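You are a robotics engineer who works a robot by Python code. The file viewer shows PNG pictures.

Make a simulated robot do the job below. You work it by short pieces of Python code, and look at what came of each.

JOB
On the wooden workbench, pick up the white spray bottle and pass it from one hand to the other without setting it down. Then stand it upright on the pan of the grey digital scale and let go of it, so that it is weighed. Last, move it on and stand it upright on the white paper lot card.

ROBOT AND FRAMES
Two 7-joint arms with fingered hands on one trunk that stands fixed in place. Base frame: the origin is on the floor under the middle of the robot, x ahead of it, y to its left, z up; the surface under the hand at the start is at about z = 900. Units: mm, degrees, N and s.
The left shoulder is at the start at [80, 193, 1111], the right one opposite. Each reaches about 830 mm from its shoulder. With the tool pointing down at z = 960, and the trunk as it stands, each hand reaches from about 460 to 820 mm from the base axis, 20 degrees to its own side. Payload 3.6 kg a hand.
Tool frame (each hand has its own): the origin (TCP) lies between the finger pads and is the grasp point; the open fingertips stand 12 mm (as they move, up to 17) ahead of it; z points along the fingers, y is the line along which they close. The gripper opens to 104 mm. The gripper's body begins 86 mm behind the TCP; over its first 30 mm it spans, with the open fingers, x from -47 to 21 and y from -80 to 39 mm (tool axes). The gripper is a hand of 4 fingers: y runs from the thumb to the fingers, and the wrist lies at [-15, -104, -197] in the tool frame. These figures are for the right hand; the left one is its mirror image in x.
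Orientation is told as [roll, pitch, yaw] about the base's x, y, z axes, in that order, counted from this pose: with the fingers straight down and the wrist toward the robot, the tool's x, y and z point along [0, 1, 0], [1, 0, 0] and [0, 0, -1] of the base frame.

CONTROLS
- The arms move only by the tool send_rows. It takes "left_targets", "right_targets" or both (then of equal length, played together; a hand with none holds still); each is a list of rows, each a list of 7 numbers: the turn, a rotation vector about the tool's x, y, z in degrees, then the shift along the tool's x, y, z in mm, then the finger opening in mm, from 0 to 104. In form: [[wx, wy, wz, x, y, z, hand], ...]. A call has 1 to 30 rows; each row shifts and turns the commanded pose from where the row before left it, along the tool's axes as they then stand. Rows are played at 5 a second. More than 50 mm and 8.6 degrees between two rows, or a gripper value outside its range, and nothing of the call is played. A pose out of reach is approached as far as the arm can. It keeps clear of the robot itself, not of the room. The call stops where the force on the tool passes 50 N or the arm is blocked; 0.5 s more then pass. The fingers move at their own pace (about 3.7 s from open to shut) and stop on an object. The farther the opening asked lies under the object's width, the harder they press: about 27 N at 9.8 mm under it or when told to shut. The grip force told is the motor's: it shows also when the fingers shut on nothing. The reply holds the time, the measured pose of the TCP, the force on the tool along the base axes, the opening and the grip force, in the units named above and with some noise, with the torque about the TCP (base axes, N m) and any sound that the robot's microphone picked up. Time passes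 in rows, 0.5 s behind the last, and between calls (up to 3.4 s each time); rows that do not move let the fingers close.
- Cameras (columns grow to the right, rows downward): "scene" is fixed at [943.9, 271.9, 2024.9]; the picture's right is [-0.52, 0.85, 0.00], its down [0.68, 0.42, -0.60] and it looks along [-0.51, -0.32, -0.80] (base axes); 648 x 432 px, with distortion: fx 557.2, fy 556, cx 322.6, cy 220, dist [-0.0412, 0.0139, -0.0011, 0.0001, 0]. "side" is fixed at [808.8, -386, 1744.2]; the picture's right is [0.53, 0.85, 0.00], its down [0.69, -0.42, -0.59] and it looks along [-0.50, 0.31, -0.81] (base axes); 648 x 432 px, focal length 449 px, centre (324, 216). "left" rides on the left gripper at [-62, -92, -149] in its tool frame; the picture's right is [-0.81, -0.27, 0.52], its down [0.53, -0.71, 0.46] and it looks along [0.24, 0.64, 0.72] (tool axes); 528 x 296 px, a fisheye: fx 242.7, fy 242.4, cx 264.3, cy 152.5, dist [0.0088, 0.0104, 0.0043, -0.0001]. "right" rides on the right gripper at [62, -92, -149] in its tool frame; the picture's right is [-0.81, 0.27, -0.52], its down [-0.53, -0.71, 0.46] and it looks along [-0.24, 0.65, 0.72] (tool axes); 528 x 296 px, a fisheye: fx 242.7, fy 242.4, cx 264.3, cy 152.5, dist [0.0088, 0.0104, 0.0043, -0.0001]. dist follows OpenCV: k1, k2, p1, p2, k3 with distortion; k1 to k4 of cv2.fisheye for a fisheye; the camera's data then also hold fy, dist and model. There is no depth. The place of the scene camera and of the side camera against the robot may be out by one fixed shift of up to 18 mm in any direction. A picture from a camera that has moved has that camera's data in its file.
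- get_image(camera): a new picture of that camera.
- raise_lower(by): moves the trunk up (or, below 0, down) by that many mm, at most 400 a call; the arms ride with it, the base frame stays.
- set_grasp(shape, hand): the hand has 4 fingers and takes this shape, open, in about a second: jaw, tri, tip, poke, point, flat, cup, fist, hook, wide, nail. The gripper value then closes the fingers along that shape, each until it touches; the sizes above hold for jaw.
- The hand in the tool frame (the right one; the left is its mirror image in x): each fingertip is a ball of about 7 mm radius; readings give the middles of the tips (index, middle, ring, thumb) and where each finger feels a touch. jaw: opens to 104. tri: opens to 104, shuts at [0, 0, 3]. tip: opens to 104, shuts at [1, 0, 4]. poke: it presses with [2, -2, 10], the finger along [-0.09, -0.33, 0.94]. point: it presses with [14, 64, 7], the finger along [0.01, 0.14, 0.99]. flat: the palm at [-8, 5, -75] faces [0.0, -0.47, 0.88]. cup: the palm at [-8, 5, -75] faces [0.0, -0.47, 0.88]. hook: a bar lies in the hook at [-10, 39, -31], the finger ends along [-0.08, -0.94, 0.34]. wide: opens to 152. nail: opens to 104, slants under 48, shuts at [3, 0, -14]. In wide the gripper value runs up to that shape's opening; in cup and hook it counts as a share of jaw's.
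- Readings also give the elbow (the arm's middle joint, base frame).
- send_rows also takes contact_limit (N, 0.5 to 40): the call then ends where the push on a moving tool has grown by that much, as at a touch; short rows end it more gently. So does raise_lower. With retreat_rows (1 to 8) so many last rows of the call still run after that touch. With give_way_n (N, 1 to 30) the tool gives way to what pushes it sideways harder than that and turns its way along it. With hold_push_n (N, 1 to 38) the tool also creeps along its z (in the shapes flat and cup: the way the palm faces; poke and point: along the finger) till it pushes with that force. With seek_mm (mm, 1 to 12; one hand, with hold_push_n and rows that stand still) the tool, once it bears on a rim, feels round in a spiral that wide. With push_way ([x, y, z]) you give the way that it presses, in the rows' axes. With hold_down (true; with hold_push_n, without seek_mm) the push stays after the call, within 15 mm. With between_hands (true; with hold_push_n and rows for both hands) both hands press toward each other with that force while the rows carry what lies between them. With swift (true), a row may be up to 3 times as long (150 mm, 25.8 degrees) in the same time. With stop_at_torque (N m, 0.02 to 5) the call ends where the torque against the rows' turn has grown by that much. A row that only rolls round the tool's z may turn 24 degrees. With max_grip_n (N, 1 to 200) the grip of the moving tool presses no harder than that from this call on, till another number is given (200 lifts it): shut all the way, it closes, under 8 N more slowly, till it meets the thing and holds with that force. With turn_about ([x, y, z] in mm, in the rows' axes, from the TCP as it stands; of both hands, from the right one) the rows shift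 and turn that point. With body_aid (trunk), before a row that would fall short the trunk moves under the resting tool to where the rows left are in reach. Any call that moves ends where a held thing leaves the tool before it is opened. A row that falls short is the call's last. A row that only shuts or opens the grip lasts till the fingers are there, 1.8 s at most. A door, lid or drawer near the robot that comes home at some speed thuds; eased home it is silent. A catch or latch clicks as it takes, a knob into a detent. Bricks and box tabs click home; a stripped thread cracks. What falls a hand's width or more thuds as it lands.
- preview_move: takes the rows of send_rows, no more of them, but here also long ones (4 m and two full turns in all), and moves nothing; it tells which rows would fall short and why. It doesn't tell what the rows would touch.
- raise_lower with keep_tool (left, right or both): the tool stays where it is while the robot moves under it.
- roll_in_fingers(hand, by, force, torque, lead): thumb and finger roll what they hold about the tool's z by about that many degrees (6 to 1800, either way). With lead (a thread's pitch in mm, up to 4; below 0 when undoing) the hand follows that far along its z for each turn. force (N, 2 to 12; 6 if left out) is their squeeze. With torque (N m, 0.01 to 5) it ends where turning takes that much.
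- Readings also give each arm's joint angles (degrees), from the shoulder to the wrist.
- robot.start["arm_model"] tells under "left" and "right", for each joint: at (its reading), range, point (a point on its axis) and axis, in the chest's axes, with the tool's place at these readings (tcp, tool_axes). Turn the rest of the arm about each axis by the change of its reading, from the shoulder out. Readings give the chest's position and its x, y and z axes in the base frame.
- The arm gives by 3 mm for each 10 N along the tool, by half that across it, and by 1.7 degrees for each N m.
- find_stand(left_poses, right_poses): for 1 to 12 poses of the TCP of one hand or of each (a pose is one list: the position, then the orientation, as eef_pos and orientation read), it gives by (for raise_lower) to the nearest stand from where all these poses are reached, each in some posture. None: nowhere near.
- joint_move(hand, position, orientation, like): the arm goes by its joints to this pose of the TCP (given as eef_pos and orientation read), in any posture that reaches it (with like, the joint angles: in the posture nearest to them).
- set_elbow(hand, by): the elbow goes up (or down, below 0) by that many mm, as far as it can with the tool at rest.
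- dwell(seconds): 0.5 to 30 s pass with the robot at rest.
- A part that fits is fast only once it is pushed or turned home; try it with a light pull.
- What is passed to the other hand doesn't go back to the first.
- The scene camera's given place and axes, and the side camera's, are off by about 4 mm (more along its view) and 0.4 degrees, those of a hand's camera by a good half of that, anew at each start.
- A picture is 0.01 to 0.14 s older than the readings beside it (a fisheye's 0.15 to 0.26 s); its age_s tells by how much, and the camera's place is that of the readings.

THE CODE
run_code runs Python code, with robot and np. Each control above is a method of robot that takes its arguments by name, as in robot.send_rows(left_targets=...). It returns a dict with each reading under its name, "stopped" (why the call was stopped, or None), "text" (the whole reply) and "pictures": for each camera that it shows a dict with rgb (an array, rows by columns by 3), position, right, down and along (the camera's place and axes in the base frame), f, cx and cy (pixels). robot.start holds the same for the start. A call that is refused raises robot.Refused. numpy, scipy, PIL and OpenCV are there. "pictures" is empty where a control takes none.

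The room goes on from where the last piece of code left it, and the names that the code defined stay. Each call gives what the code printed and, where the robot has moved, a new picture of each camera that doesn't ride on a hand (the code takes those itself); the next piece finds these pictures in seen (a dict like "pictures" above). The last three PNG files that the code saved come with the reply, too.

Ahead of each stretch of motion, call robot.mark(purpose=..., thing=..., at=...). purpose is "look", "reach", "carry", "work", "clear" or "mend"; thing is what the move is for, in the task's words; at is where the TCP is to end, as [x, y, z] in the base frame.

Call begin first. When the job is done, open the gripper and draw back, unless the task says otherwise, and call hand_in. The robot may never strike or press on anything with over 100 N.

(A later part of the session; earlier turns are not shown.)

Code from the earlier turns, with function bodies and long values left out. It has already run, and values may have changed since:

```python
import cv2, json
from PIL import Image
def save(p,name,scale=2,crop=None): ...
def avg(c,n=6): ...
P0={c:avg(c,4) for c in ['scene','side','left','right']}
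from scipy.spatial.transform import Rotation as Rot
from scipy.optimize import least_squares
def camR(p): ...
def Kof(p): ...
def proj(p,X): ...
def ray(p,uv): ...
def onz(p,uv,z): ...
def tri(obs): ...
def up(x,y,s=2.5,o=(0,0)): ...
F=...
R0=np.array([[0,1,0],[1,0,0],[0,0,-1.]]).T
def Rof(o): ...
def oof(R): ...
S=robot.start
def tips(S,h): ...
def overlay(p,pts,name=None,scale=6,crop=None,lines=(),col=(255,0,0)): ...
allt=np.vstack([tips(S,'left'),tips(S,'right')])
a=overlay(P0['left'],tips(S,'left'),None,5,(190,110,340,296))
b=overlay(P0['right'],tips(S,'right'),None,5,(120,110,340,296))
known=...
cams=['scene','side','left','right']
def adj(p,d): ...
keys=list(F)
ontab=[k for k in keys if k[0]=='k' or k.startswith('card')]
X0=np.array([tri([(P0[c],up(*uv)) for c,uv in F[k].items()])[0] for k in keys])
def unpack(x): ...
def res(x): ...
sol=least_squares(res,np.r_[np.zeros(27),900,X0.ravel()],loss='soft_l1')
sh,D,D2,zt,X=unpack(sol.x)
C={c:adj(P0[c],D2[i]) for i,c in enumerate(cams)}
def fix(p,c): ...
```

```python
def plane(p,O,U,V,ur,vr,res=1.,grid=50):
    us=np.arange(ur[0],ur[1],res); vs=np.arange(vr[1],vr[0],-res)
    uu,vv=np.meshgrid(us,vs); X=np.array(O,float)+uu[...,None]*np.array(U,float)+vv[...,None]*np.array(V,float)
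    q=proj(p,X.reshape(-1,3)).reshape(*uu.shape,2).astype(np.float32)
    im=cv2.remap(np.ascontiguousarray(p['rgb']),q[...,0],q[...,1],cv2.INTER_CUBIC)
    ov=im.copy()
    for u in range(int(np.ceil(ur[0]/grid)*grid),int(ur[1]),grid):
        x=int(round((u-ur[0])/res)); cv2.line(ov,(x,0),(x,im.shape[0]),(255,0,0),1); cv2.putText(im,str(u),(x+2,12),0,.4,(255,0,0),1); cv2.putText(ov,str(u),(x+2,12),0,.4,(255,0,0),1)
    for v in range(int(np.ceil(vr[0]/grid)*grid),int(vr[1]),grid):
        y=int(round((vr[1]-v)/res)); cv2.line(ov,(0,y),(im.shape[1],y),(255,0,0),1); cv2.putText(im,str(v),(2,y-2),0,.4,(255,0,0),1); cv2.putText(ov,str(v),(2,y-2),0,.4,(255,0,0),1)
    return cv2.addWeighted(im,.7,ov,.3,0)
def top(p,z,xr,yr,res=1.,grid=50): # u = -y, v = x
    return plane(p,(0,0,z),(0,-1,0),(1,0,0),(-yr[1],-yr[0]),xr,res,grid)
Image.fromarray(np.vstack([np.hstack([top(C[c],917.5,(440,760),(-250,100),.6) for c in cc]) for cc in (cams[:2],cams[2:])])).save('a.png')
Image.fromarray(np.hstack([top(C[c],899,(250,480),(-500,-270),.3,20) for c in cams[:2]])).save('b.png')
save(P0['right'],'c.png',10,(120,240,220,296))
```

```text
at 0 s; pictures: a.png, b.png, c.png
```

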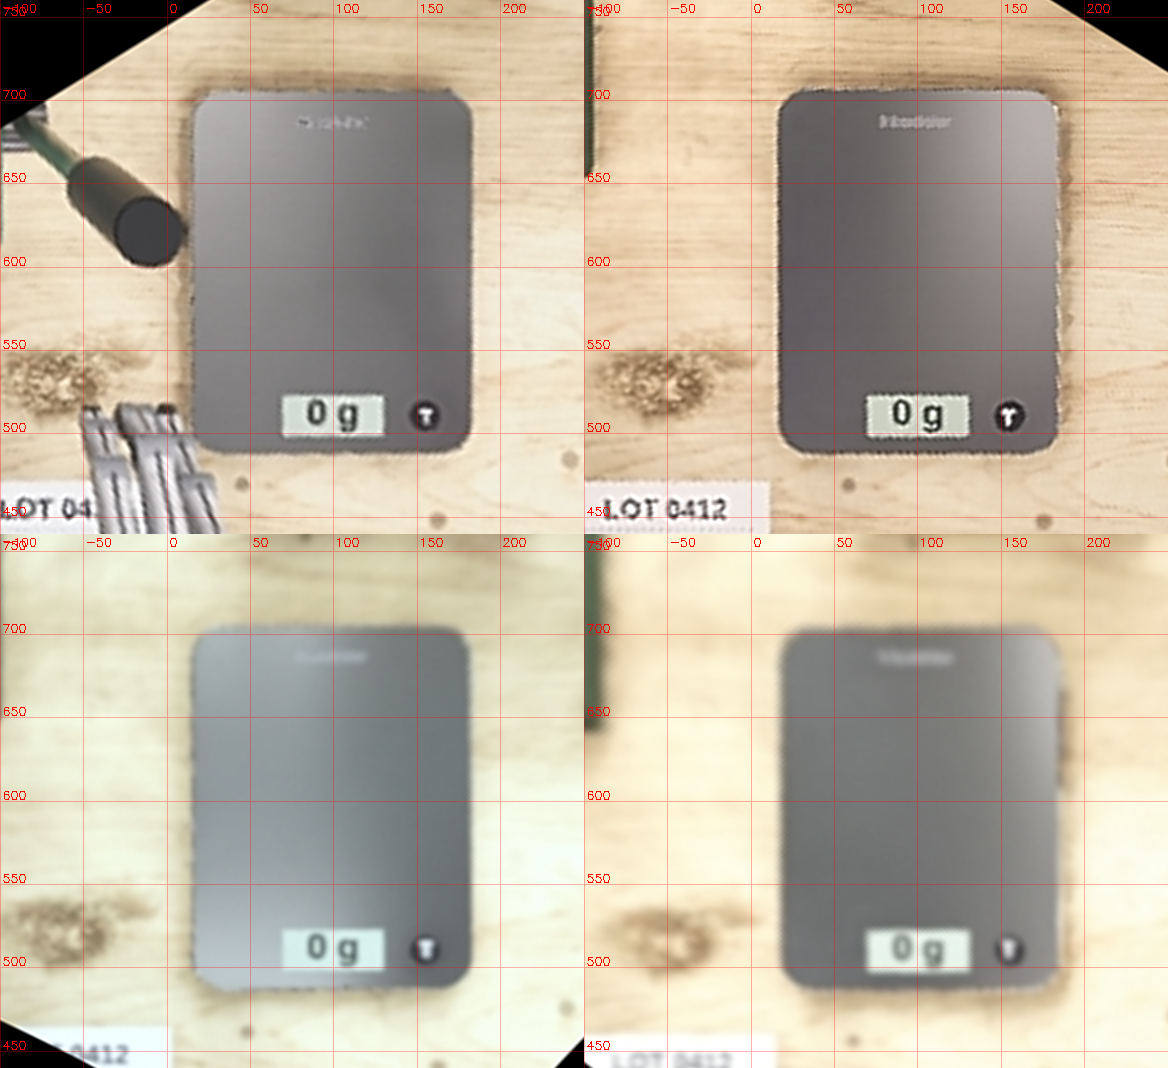

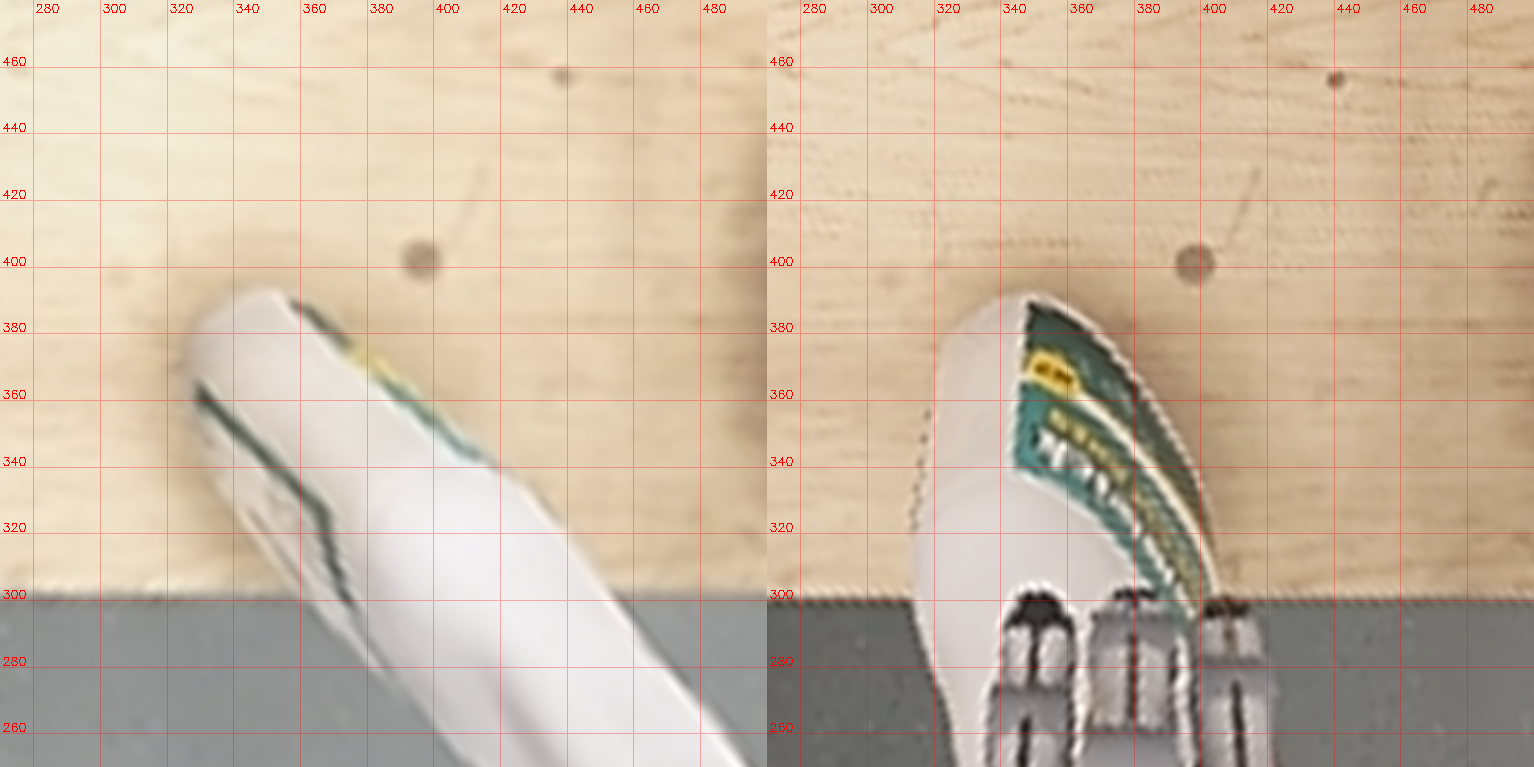

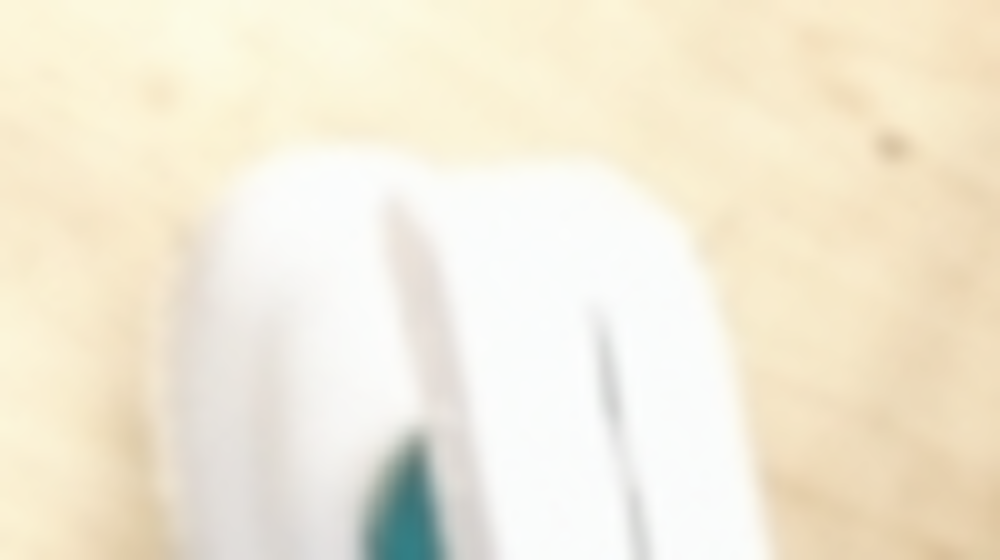

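```python
sb=lambda x,y: up(x,y,8,(190,115)); db=lambda x,y: up(x,y,8,(150,205)); rb=lambda x,y: up(x,y,10,(120,240))
print('rear corner',tri([(C['scene'],sb(310,447)),(C['side'],db(488,245)),(C['right'],rb(390,195))]))
print('label top corner',tri([(C['scene'],sb(270,772)),(C['side'],db(580,680))]))
print('label bot corner',tri([(C['scene'],sb(318,945)),(C['side'],db(637,838))]))
for z in (1110,1120,1130,1140,1150,1160):
    print(z,'scene line',onz(C['scene'],sb(268,145),z).round(0),onz(C['scene'],sb(251,310),z).round(0),'right',onz(C['right'],rb(597,310),z).round(0),onz(C['right'],rb(645,555),z).round(0))
print('lever grip start',tri([(C['scene'],up(775,1020)),(C['left'],up(315,88))]))
print('lever hub',tri([(C['side'],up(1468,688)),(C['left'],up(520,270))]))
print('ram top',tri([(C['scene'],up(886,1020)),(C['side'],up(1571,515))]))
print('ring',tri([(C['scene'],up(1047,915)),(C['side'],up(1162,538))]))
for n,uv in dict(bin1=(330,770),bin2=(388,915),bin3=(150,1035),bin4=(105,875)).items(): print(n,onz(C['side'],up(*uv),965).round(0))
print('bin',tri([(C['scene'],up(487,440)),(C['side'],up(328,771))]),tri([(C['scene'],up(412,521)),(C['side'],up(386,918))]))
for n,uv in dict(t1=(930,505),t2=(1060,432),m1=(725,635),m2=(848,557)).items(): print(n,onz(C['side'],up(*uv),912).round(0))
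```

```text
rear corner (array([ 371.21974395, -331.41993775, 1128.96799463]), [array([-0.2, -0.4]), array([-0.2,  0.6]), array([-1.3, -0.4])])
label top corner (array([ 398.48798368, -348.38548461, 1001.92578994]), [array([-0.1,  0.2]), array([-0.1, -0.2])])
label bot corner (array([ 395.55711342, -349.5348597 ,  911.25549591]), [array([0., 0.]), array([0., 0.])])
1110 scene line [ 272. -426. 1110.] [ 327. -389. 1110.] right [ 373. -360. 1110.] [ 350. -375. 1110.]
1120 scene line [ 280. -418. 1120.] [ 334. -382. 1120.] right [ 372. -358. 1120.] [ 350. -373. 1120.]
1130 scene line [ 287. -411. 1130.] [ 341. -375. 1130.] right [ 371. -356. 1130.] [ 350. -370. 1130.]
1140 scene line [ 294. -403. 1140.] [ 347. -368. 1140.] right [ 369. -354. 1140.] [ 349. -368. 1140.]
1150 scene line [ 302. -395. 1150.] [ 354. -360. 1150.] right [ 368. -352. 1150.] [ 349. -365. 1150.]
1160 scene line [ 309. -388. 1160.] [ 361. -353. 1160.] right [ 367. -351. 1160.] [ 349. -363. 1160.]
lever grip start (array([ 760.57506302,  130.6268953 , 1314.67240978]), [array([-1.5, -0.3]), array([-1. ,  1.3])])
lever hub (array([ 741.93190917,  116.14148324, 1159.67391913]), [array([ 5.8, -3.8]), array([ 6.6, -0.3])])
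ram top (array([ 708.46011068,  171.01814979, 1241.81464576]), [array([ 0., -0.]), array([0., 0.])])
ring (array([466.64421671, 198.26133828, 917.71904271]), [array([-0.2,  0.3]), array([-0.2, -0.3])])
bin1 [ 325. -504.  965.]
bin2 [ 450. -503.  965.]
bin3 [ 444. -659.  965.]
bin4 [ 320. -662.  965.]
bin (array([ 324.89916845, -505.37753836,  963.65417815]), [array([ 0.1, -0.2]), array([0.1, 0.3])]) (array([ 443.62394512, -506.8333554 ,  954.02446734]), [array([-0.6,  1. ]), array([-0.7, -1.4])])
t1 [324.  44. 912.]
t2 [316. 204. 912.]
m1 [ 347. -186.  912.]
m2 [333. -52. 912.]
at 0 s; pictures: none, as the robot has not moved
```

```python
def ell(c,yaw,a,b,z,off=0,n=40):
    t=np.linspace(0,2*np.pi,n); u=np.array([np.cos(np.radians(yaw)),np.sin(np.radians(yaw)),0]); v=np.array([-u[1],u[0],0])
    return np.array([c[0],c[1],z])+np.outer(a*np.cos(t)+off,u)+np.outer(b*np.sin(t),v)
bc=(349,-365); byaw=33
L=[ell(bc,byaw,50,27,901),ell(bc,byaw,54,29,1002),ell(bc,byaw,17,17,1090),ell(bc,byaw,17,17,1110)]
a=overlay(C['scene'],[],None,8,(190,115,280,245),L); b=overlay(C['side'],[],None,8,(150,195,270,325),L)
Image.fromarray(np.hstack([a,b])).save('a.png')
overlay(C['right'],[],'c.png',10,(120,240,220,296),L)
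u=np.array([np.cos(np.radians(byaw)),np.sin(np.radians(byaw)),0])
Image.fromarray(np.hstack([plane(C[c],(bc[0],bc[1],899),u,(0,0,1),(-100,100),(-40,280),.35,20) for c in cams[:2]])).save('b.png')
```

```text
at 0 s; pictures: a.png, c.png, b.png
```

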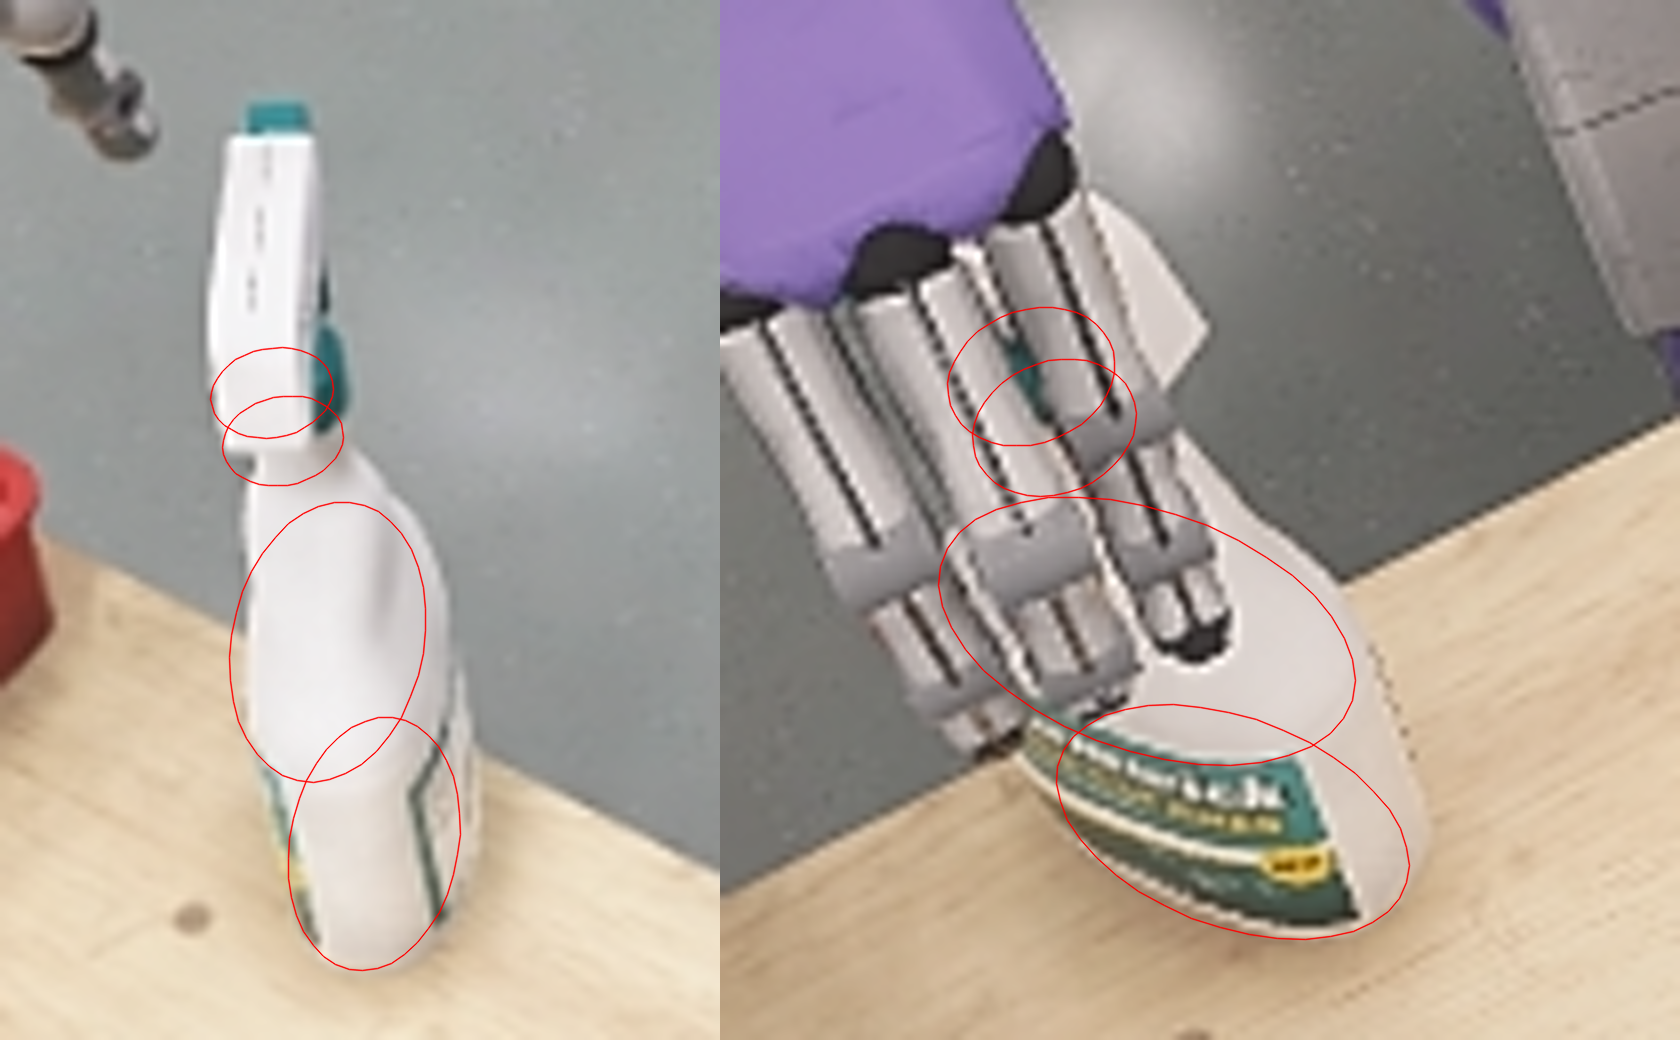

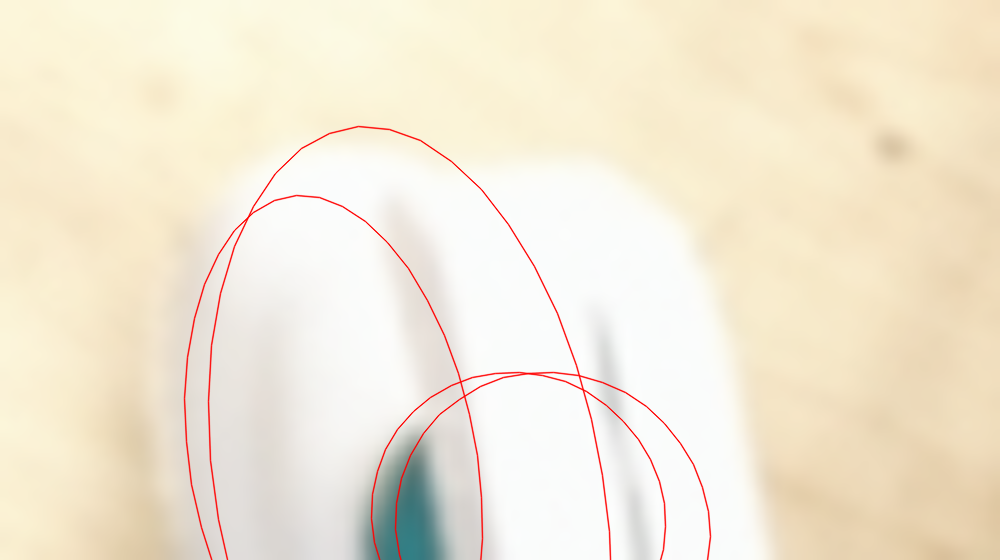

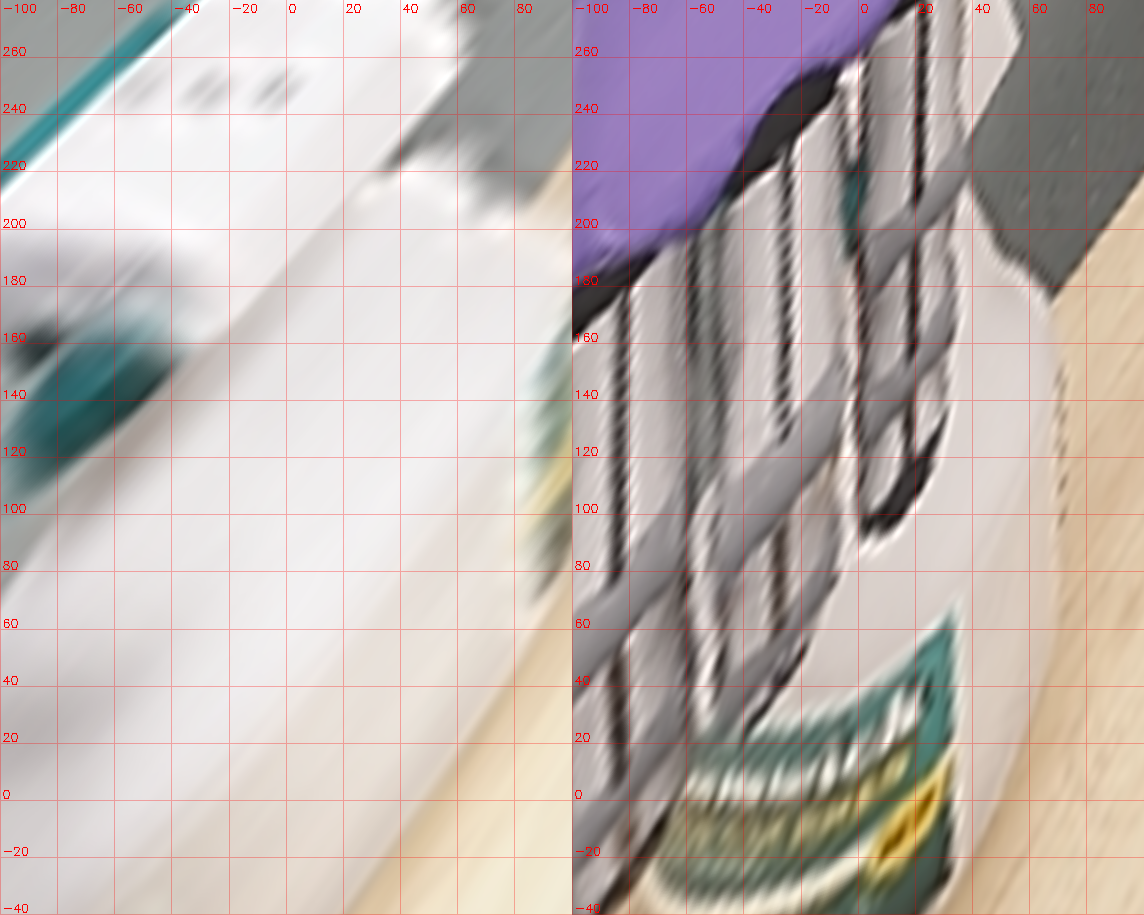

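```python
bc=(346,-359.5); byaw=33
L=[ell(bc,byaw,49,27,901),ell(bc,byaw,54,29,1002),ell(bc,byaw,16,16,1098,-8),ell(bc,byaw,16,16,1112,-8)]
a=overlay(C['scene'],[],None,8,(190,115,280,245),L); b=overlay(C['side'],[],None,8,(150,195,270,325),L)
Image.fromarray(np.hstack([a,b])).save('a.png')
overlay(C['right'],[],'c.png',10,(120,240,220,296),L)
AM=robot.start['arm_model']
def fk(h,q,St=None):
    St=St or S; m=AM[h]; R=np.eye(3); t=np.zeros(3); pts=[]
    for i in range(7):
        p=np.array(m['point'][i]); ax=np.array(m['axis'][i]); ax=ax/np.linalg.norm(ax)
        pts.append(R@p+t)
        Ri=Rot.from_rotvec(ax*np.radians(q[i]-m['at'][i])).as_matrix()
        t=t+R@(p-Ri@p); R=R@Ri
    Cc=np.array(St['chest axes']).T; c=np.array(St['chest position'])
    return Cc@(R@np.array(m['tcp'])+t)+c, Cc@R@np.array(m['tool_axes']).T, np.array(pts)@Cc.T+c
for h in ('left','right'): 
    p,R,pts=fk(h,S[h+'_joint angles']); print(p,oof(R),pts.round(0))
print(robot.find_stand(left_poses=[[500,-100,1080,-55,0,0],[597,-99,1015,-55,0,0],[425,61,997,-55,0,0],[425,140,1060,-55,0,0]],right_poses=[[346,-360,1135,0,0,-57],[500,-100,1220,0,0,0]]))
def onerow(h,p,o,w,St):
    Rc=Rof(St[h+'_orientation']); return list(np.degrees(Rot.from_matrix(Rc.T@Rof(o)).as_rotvec()))+list(Rc.T@(np.array(p)-St[h+'_eef_pos']))+[w]
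print(robot.preview_move(right_targets=[onerow('right',[346,-360,1185],[0,0,-57],70,S)]))
print(robot.preview_move(left_targets=[onerow('left',[425,61,997],[-55,0,0],70,S)]))
```

```text
[ 556.1278677    72.46585502 1188.0459199 ] [0.0070107  0.09758251 0.01012857] [[  81.  125. 1110.]
 [  81.  193. 1110.]
 [ 167.  226. 1128.]
 [ 371.  282. 1187.]
 [ 415.  227. 1254.]
 [ 452.   87. 1386.]
 [ 485.   87. 1342.]]
[ 435.18602246 -370.65504695 1228.90997407] [ 0.04610874 -0.10474782  0.00608595] [[  81. -125. 1110.]
 [  81. -193. 1110.]
 [  75. -272. 1159.]
 [  85. -452. 1287.]
 [ 164. -447. 1342.]
 [ 330. -386. 1426.]
 [ 364. -386. 1382.]]
{'stopped': None, 'text': 'by: 0.0', 'by': 0.0, 'pictures': {}}
{'stopped': None, 'text': 'every row is in reach\nright fingertips at the last pose, as now bent (base frame): [[383.0, -405.0, 1183.0], [369.0, -415.0, 1182.0], [355.0, -424.0, 1186.0], [314.0, -310.0, 1184.0]]', 'every row is in reach': '', 'right fingertips at the last pose, as now bent (base frame)': [[383.0, -405.0, 1183.0], [369.0, -415.0, 1182.0], [355.0, -424.0, 1186.0], [314.0, -310.0, 1184.0]], 'pictures': {}}
{'stopped': None, 'text': 'every row is in reach\nleft fingertips at the last pose, as now bent (base frame): [[483.0, 55.0, 1000.0], [484.0, 64.0, 985.0], [485.0, 77.0, 974.0], [366.0, 59.0, 995.0]]', 'every row is in reach': '', 'left fingertips at the last pose, as now bent (base frame)': [[483.0, 55.0, 1000.0], [484.0, 64.0, 985.0], [485.0, 77.0, 974.0], [366.0, 59.0, 995.0]], 'pictures': {}}
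at 0 s; pictures: scene, side, a.png, c.png
```

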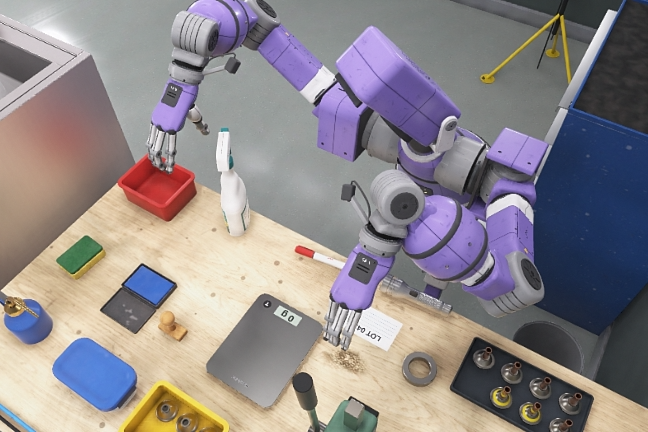

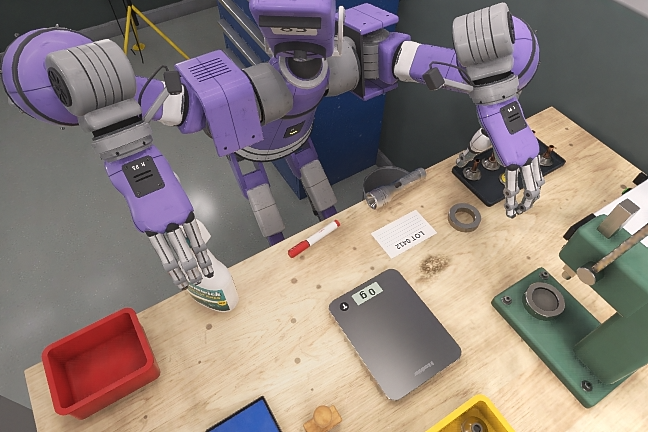

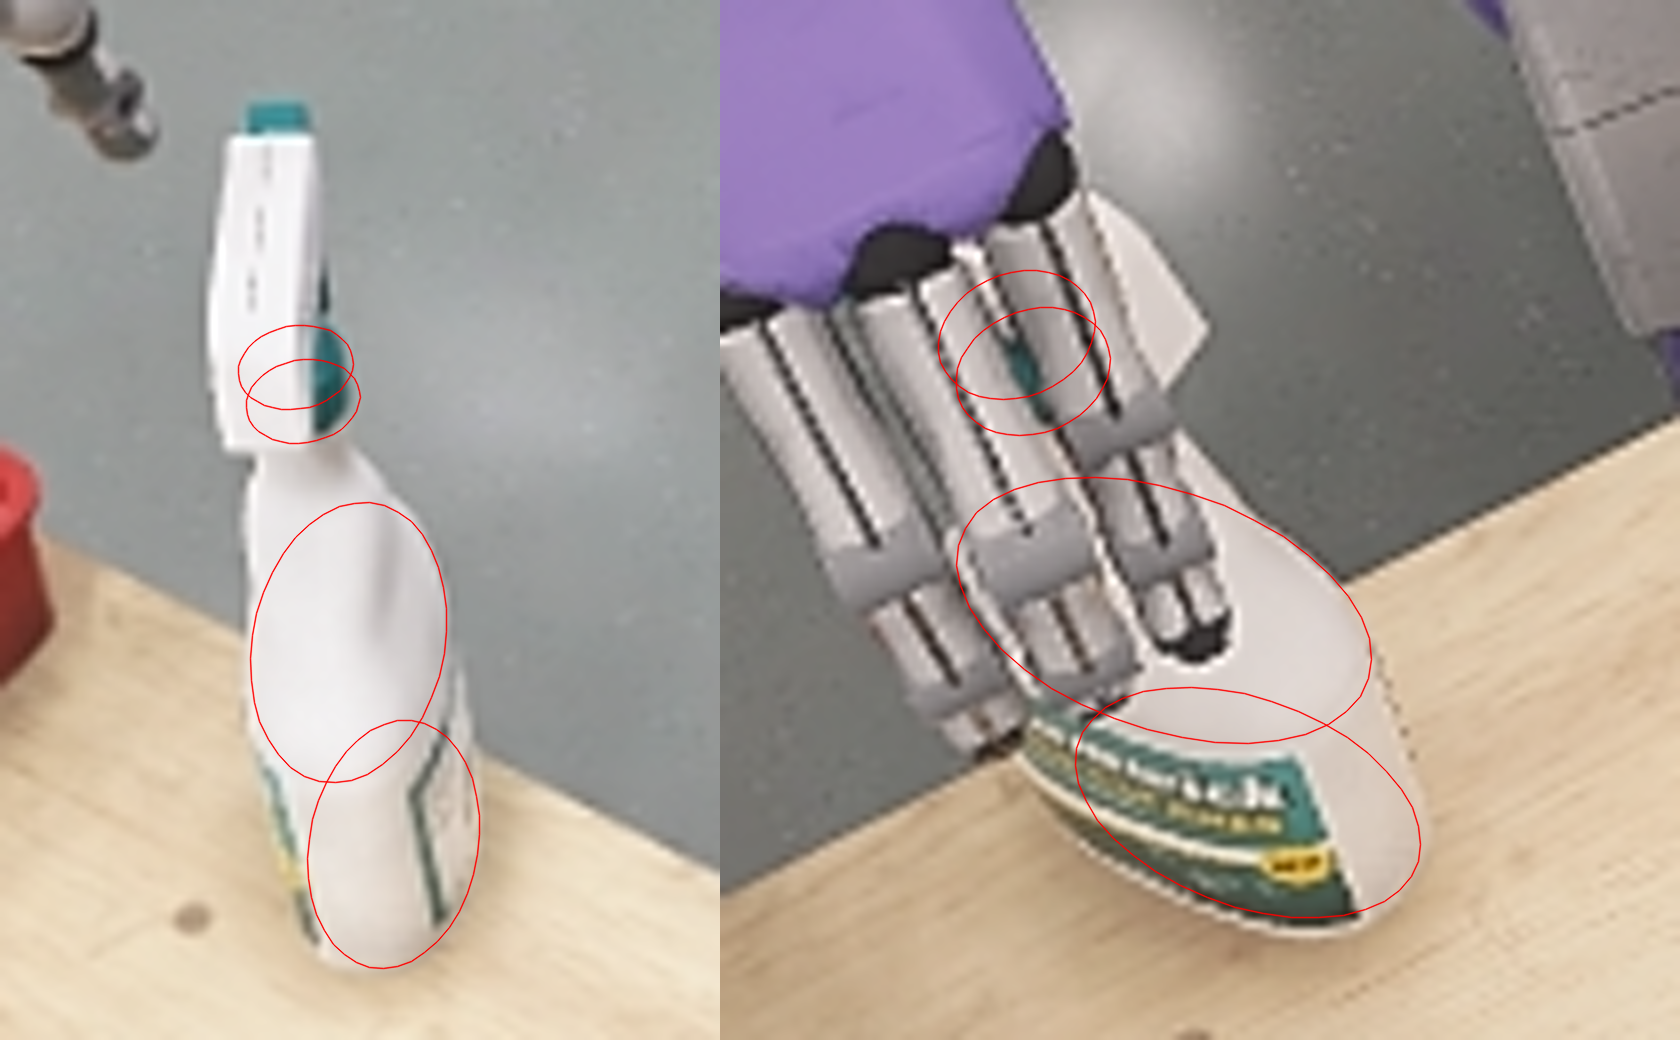

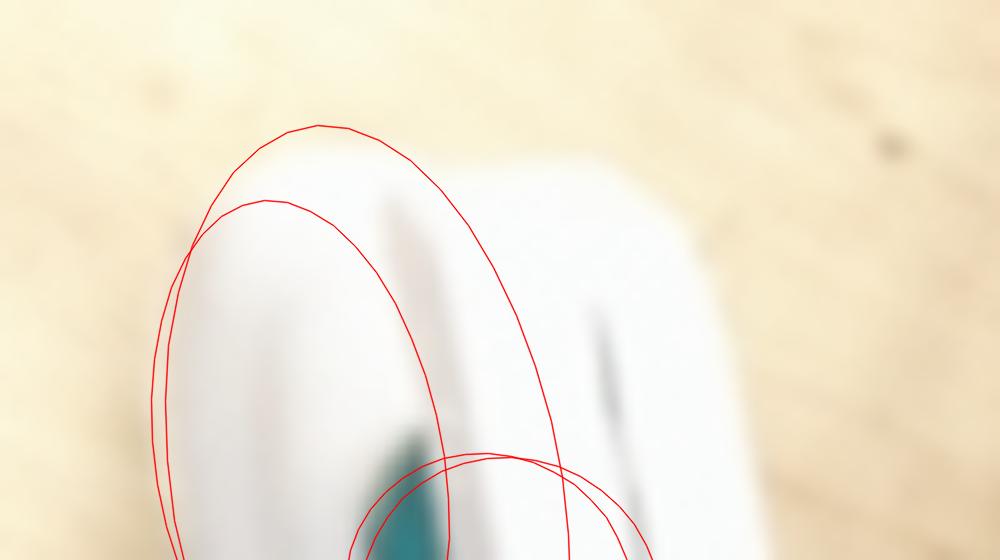

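```python
from scipy.special import comb
CMD={h:[np.array(S[h+'_eef_pos'],float),Rof([0,0,0]),104.] for h in('left','right')}
def bez(P,s):
    P=np.array(P,float); n=len(P)-1
    return sum(comb(n,i)*(1-s)**(n-i)*s**i*P[i] for i in range(n+1))
ease=lambda t: t*t*(3-2*t)
def path(h,ctrl,o=None,w=None,n=10,rs=(0,1),ws=(0,1),frm=None,e=ease):
    p0,Ra,w0=frm or CMD[h]; Rb=Ra if o is None else (o if np.shape(o)==(3,3) else Rof(o)); w=w0 if w is None else w
    rv=Rot.from_matrix(Ra.T@Rb).as_rotvec(); out=[]
    for i in range(1,n+1):
        t=i/n; sr=e(np.clip((t-rs[0])/(rs[1]-rs[0]),0,1)); sw=np.clip((t-ws[0])/(ws[1]-ws[0]),0,1)
        out.append([bez([p0]+list(ctrl),e(t)),Ra@Rot.from_rotvec(rv*sr).as_matrix(),w0+(w-w0)*sw])
    return out
def rows(h,poses):
    p,R,_=CMD[h]; out=[]
    for q,Q,w in poses:
        out.append([float(x) for x in list(np.degrees(Rot.from_matrix(R.T@Q).as_rotvec()))+list(R.T@(q-p))+[w]]); p,R=q,Q
    return out
def go(left=None,right=None,preview=False,**kw):
    global S
    a={h+'_targets':rows(h,ps) for h,ps in(('left',left),('right',right)) if ps}
    if preview:
        for k,v in a.items(): v=np.array(v); print(k,len(v),'max',np.linalg.norm(v[:,:3],axis=1).max().round(1),np.linalg.norm(v[:,3:6],axis=1).max().round(1))
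        r=robot.preview_move(**a); print(r['text']); return r
    r=robot.send_rows(**a,**kw); S=r
    for h,ps in(('left',left),('right',right)):
        if ps:
            CMD[h]=list(ps[-1]) if not r['stopped'] else [np.array(r[h+'_eef_pos']),Rof(r[h+'_orientation']),ps[-1][2]]
    print(r['text']); return r
def snap(c,n=3): return fix(avg(c,n),c)
pr=path('right',[(365,-365,1222),(346,-364,1190)],[0,0,-57],70,n=12)
r=go(right=pr,preview=True)
if 'every row is in reach' in r['text']:
    robot.mark(purpose='reach',thing='white spray bottle',at=[346,-364,1136])
    go(right=pr)
    P1={c:snap(c) for c in('scene','side','right')}
    save(P1['right'],'c.png',3)
    a=overlay(P1['scene'],tips(S,'right'),None,6,(180,85,290,245)); b=overlay(P1['side'],tips(S,'right'),None,6,(120,165,270,325))
    Image.fromarray(np.hstack([a,b])).save('a.png')
```

```text
right_targets 12 max 7.1 12.9
every row is in reach
right fingertips at the last pose, as now bent (base frame): [[383.0, -409.0, 1188.0], [369.0, -419.0, 1187.0], [355.0, -428.0, 1191.0], [314.0, -314.0, 1189.0]]
t: 2.9
left_eef_pos: [555.1, 72.5, 1189.3]
left_orientation: [0.0, 0.2, 0.0]
left_wrist_force: [1.2, 0.4, -0.3]
left_wrist_torque: [0.04, -0.04, -0.02]
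left_width: 103.7
left_grasp_force: 0.0
left_shape: jaw
left_fingertips: [[-5.5, 58.0, 3.1], [11.4, 58.6, 4.2], [28.0, 60.3, -0.2], [0.1, -58.3, 1.4]]
left_joint angles: [133.3, 20.8, -51.4, 87.6, 62.2, -115.2, 52.2]
left_elbow: [366.1, 283.1, 1187.9]
right_eef_pos: [345.7, -363.7, 1192.2]
right_orientation: [0.2, 0.0, -56.8]
right_wrist_force: [-0.5, 0.3, -0.3]
right_wrist_torque: [0.02, 0.0, 0.0]
right_width: 59.5
right_grasp_force: 0.2
right_shape: jaw
right_fingertips: [[5.8, 35.7, 4.3], [-10.9, 40.3, 3.7], [-26.5, 42.3, -0.7], [0.2, -32.9, 4.0]]
right_joint angles: [54.2, 134.4, 13.1, 120.0, 108.7, -93.5, 83.2]
right_elbow: [23.5, -409.2, 1331.5]
right joints allow a turn about the tool's z of: [60.0, -170.0]
trunk travel left (down, up): [-344.0, 193.0]
chest position: [64.0, -0.0, 1121.1]
chest axes: [[0.8482, 0.0, -0.5297], [0.0, 1.0, 0.0], [0.5297, 0.0, 0.8482]]
at 3 s; pictures: scene, side, c.png, a.png
```

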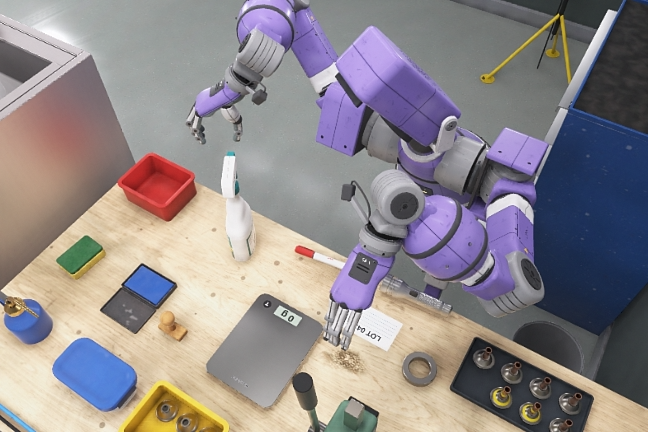

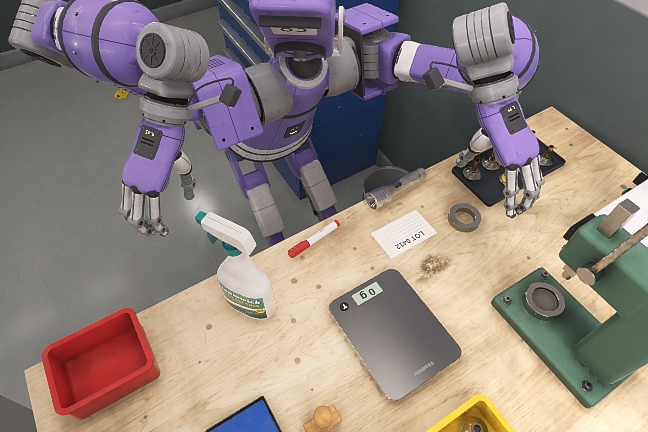

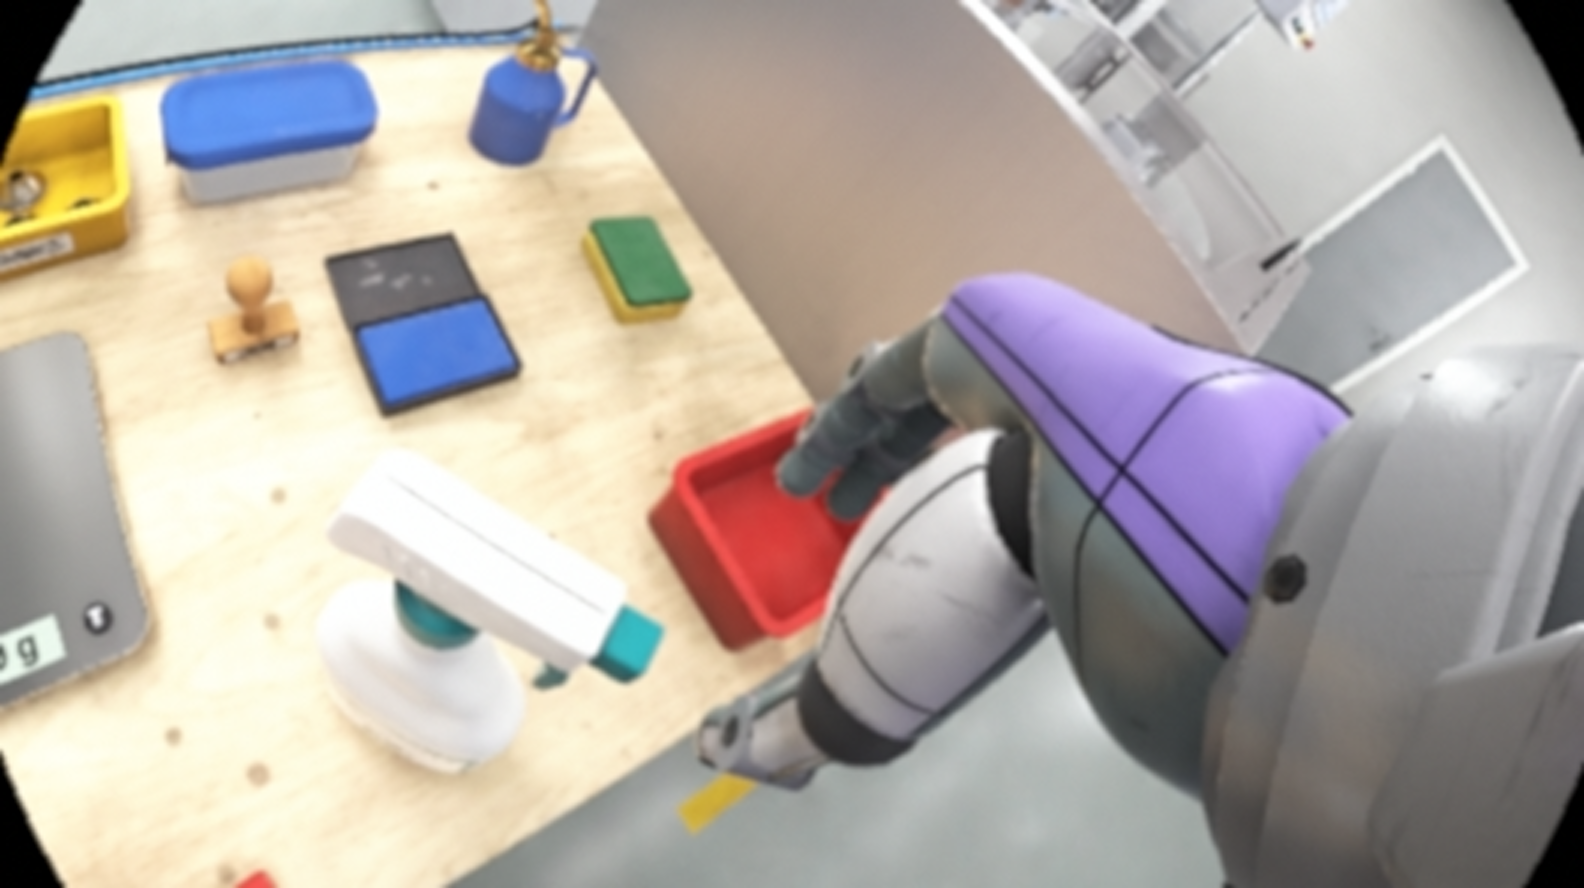

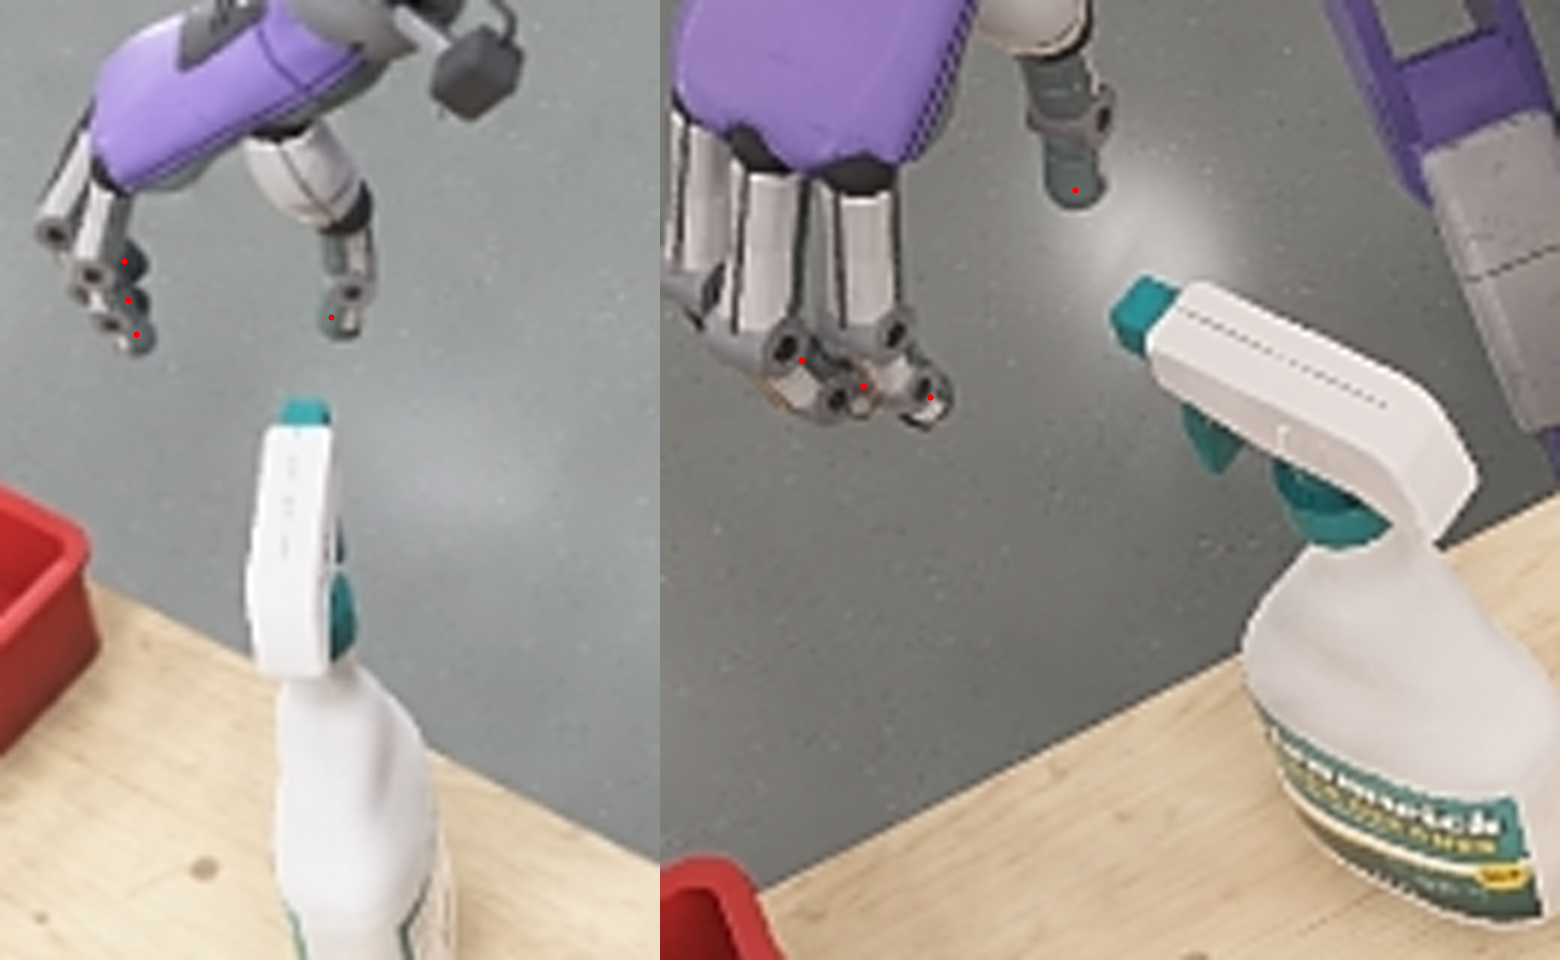

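```python
P2={c:snap(c,4) for c in('scene','side','right')}
for c in P2: print(c,np.abs(P2[c]['rgb'].astype(float)-P1[c]['rgb']).max(2).__gt__(40).sum(),P2[c]['position'])
s6=lambda x,y: up(x,y,6,(180,85)); d6=lambda x,y: up(x-660,y,6,(120,165)); r3=lambda x,y: up(x,y,3)
sc,sd,rc=P1['scene'],P1['side'],P1['right']
print('line front',tri([(sc,s6(297,432)),(sd,d6(1180,309)),(rc,r3(606,615))]))
print('line rear',tri([(sc,s6(284,560)),(sd,d6(1388,407)),(rc,r3(392,476))]))
print('nozzle top front +v',tri([(sc,s6(327,400)),(sd,d6(1146,275)),(rc,r3(640,672))]))
print('nozzle top front -v',tri([(sc,s6(283,400)),(sd,d6(1111,316)),(rc,r3(664,629))]))
print('rear +v',tri([(sc,s6(326,675)),(sd,d6(1478,480)),(rc,r3(330,530))]))
save(P2['side'],'a.png',8,(180,200,290,330)); save(P2['scene'],'b.png',8,(195,140,285,270)); save(P2['right'],'c.png',8,(90,140,250,270))
```

```text
scene 0 [ 942.57035194  275.17167112 2024.49865342]
side 0 [ 806.37329702 -385.26266209 1736.24738867]
right 0 [ 347.  -252.5 1340.2]
line front (array([ 365.5125597 , -325.90473407, 1171.04135445]), [array([-0.2, -0.6]), array([0.4, 0.7]), array([-0.6,  0.8])])
line rear (array([ 418.72610335, -292.32214892, 1171.45865781]), [array([-0.9,  0.5]), array([ 0.2, -1. ]), array([0.3, 1.3])])
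nozzle top front +v (array([ 347.97377834, -327.83188195, 1168.63090965]), [array([-0.7, -0. ]), array([0.9, 0. ]), array([0.9, 1.4])])
nozzle top front -v (array([ 355.10729988, -340.95108113, 1167.92728195]), [array([-0.2, -0. ]), array([0.7, 0.1]), array([1. , 0.6])])
rear +v (array([ 426.45757504, -276.09196114, 1130.87010647]), [array([-1. , -0.3]), array([0.4, 0.1]), array([-1.1,  2. ])])
at 3 s; pictures: a.png, b.png, c.png
```

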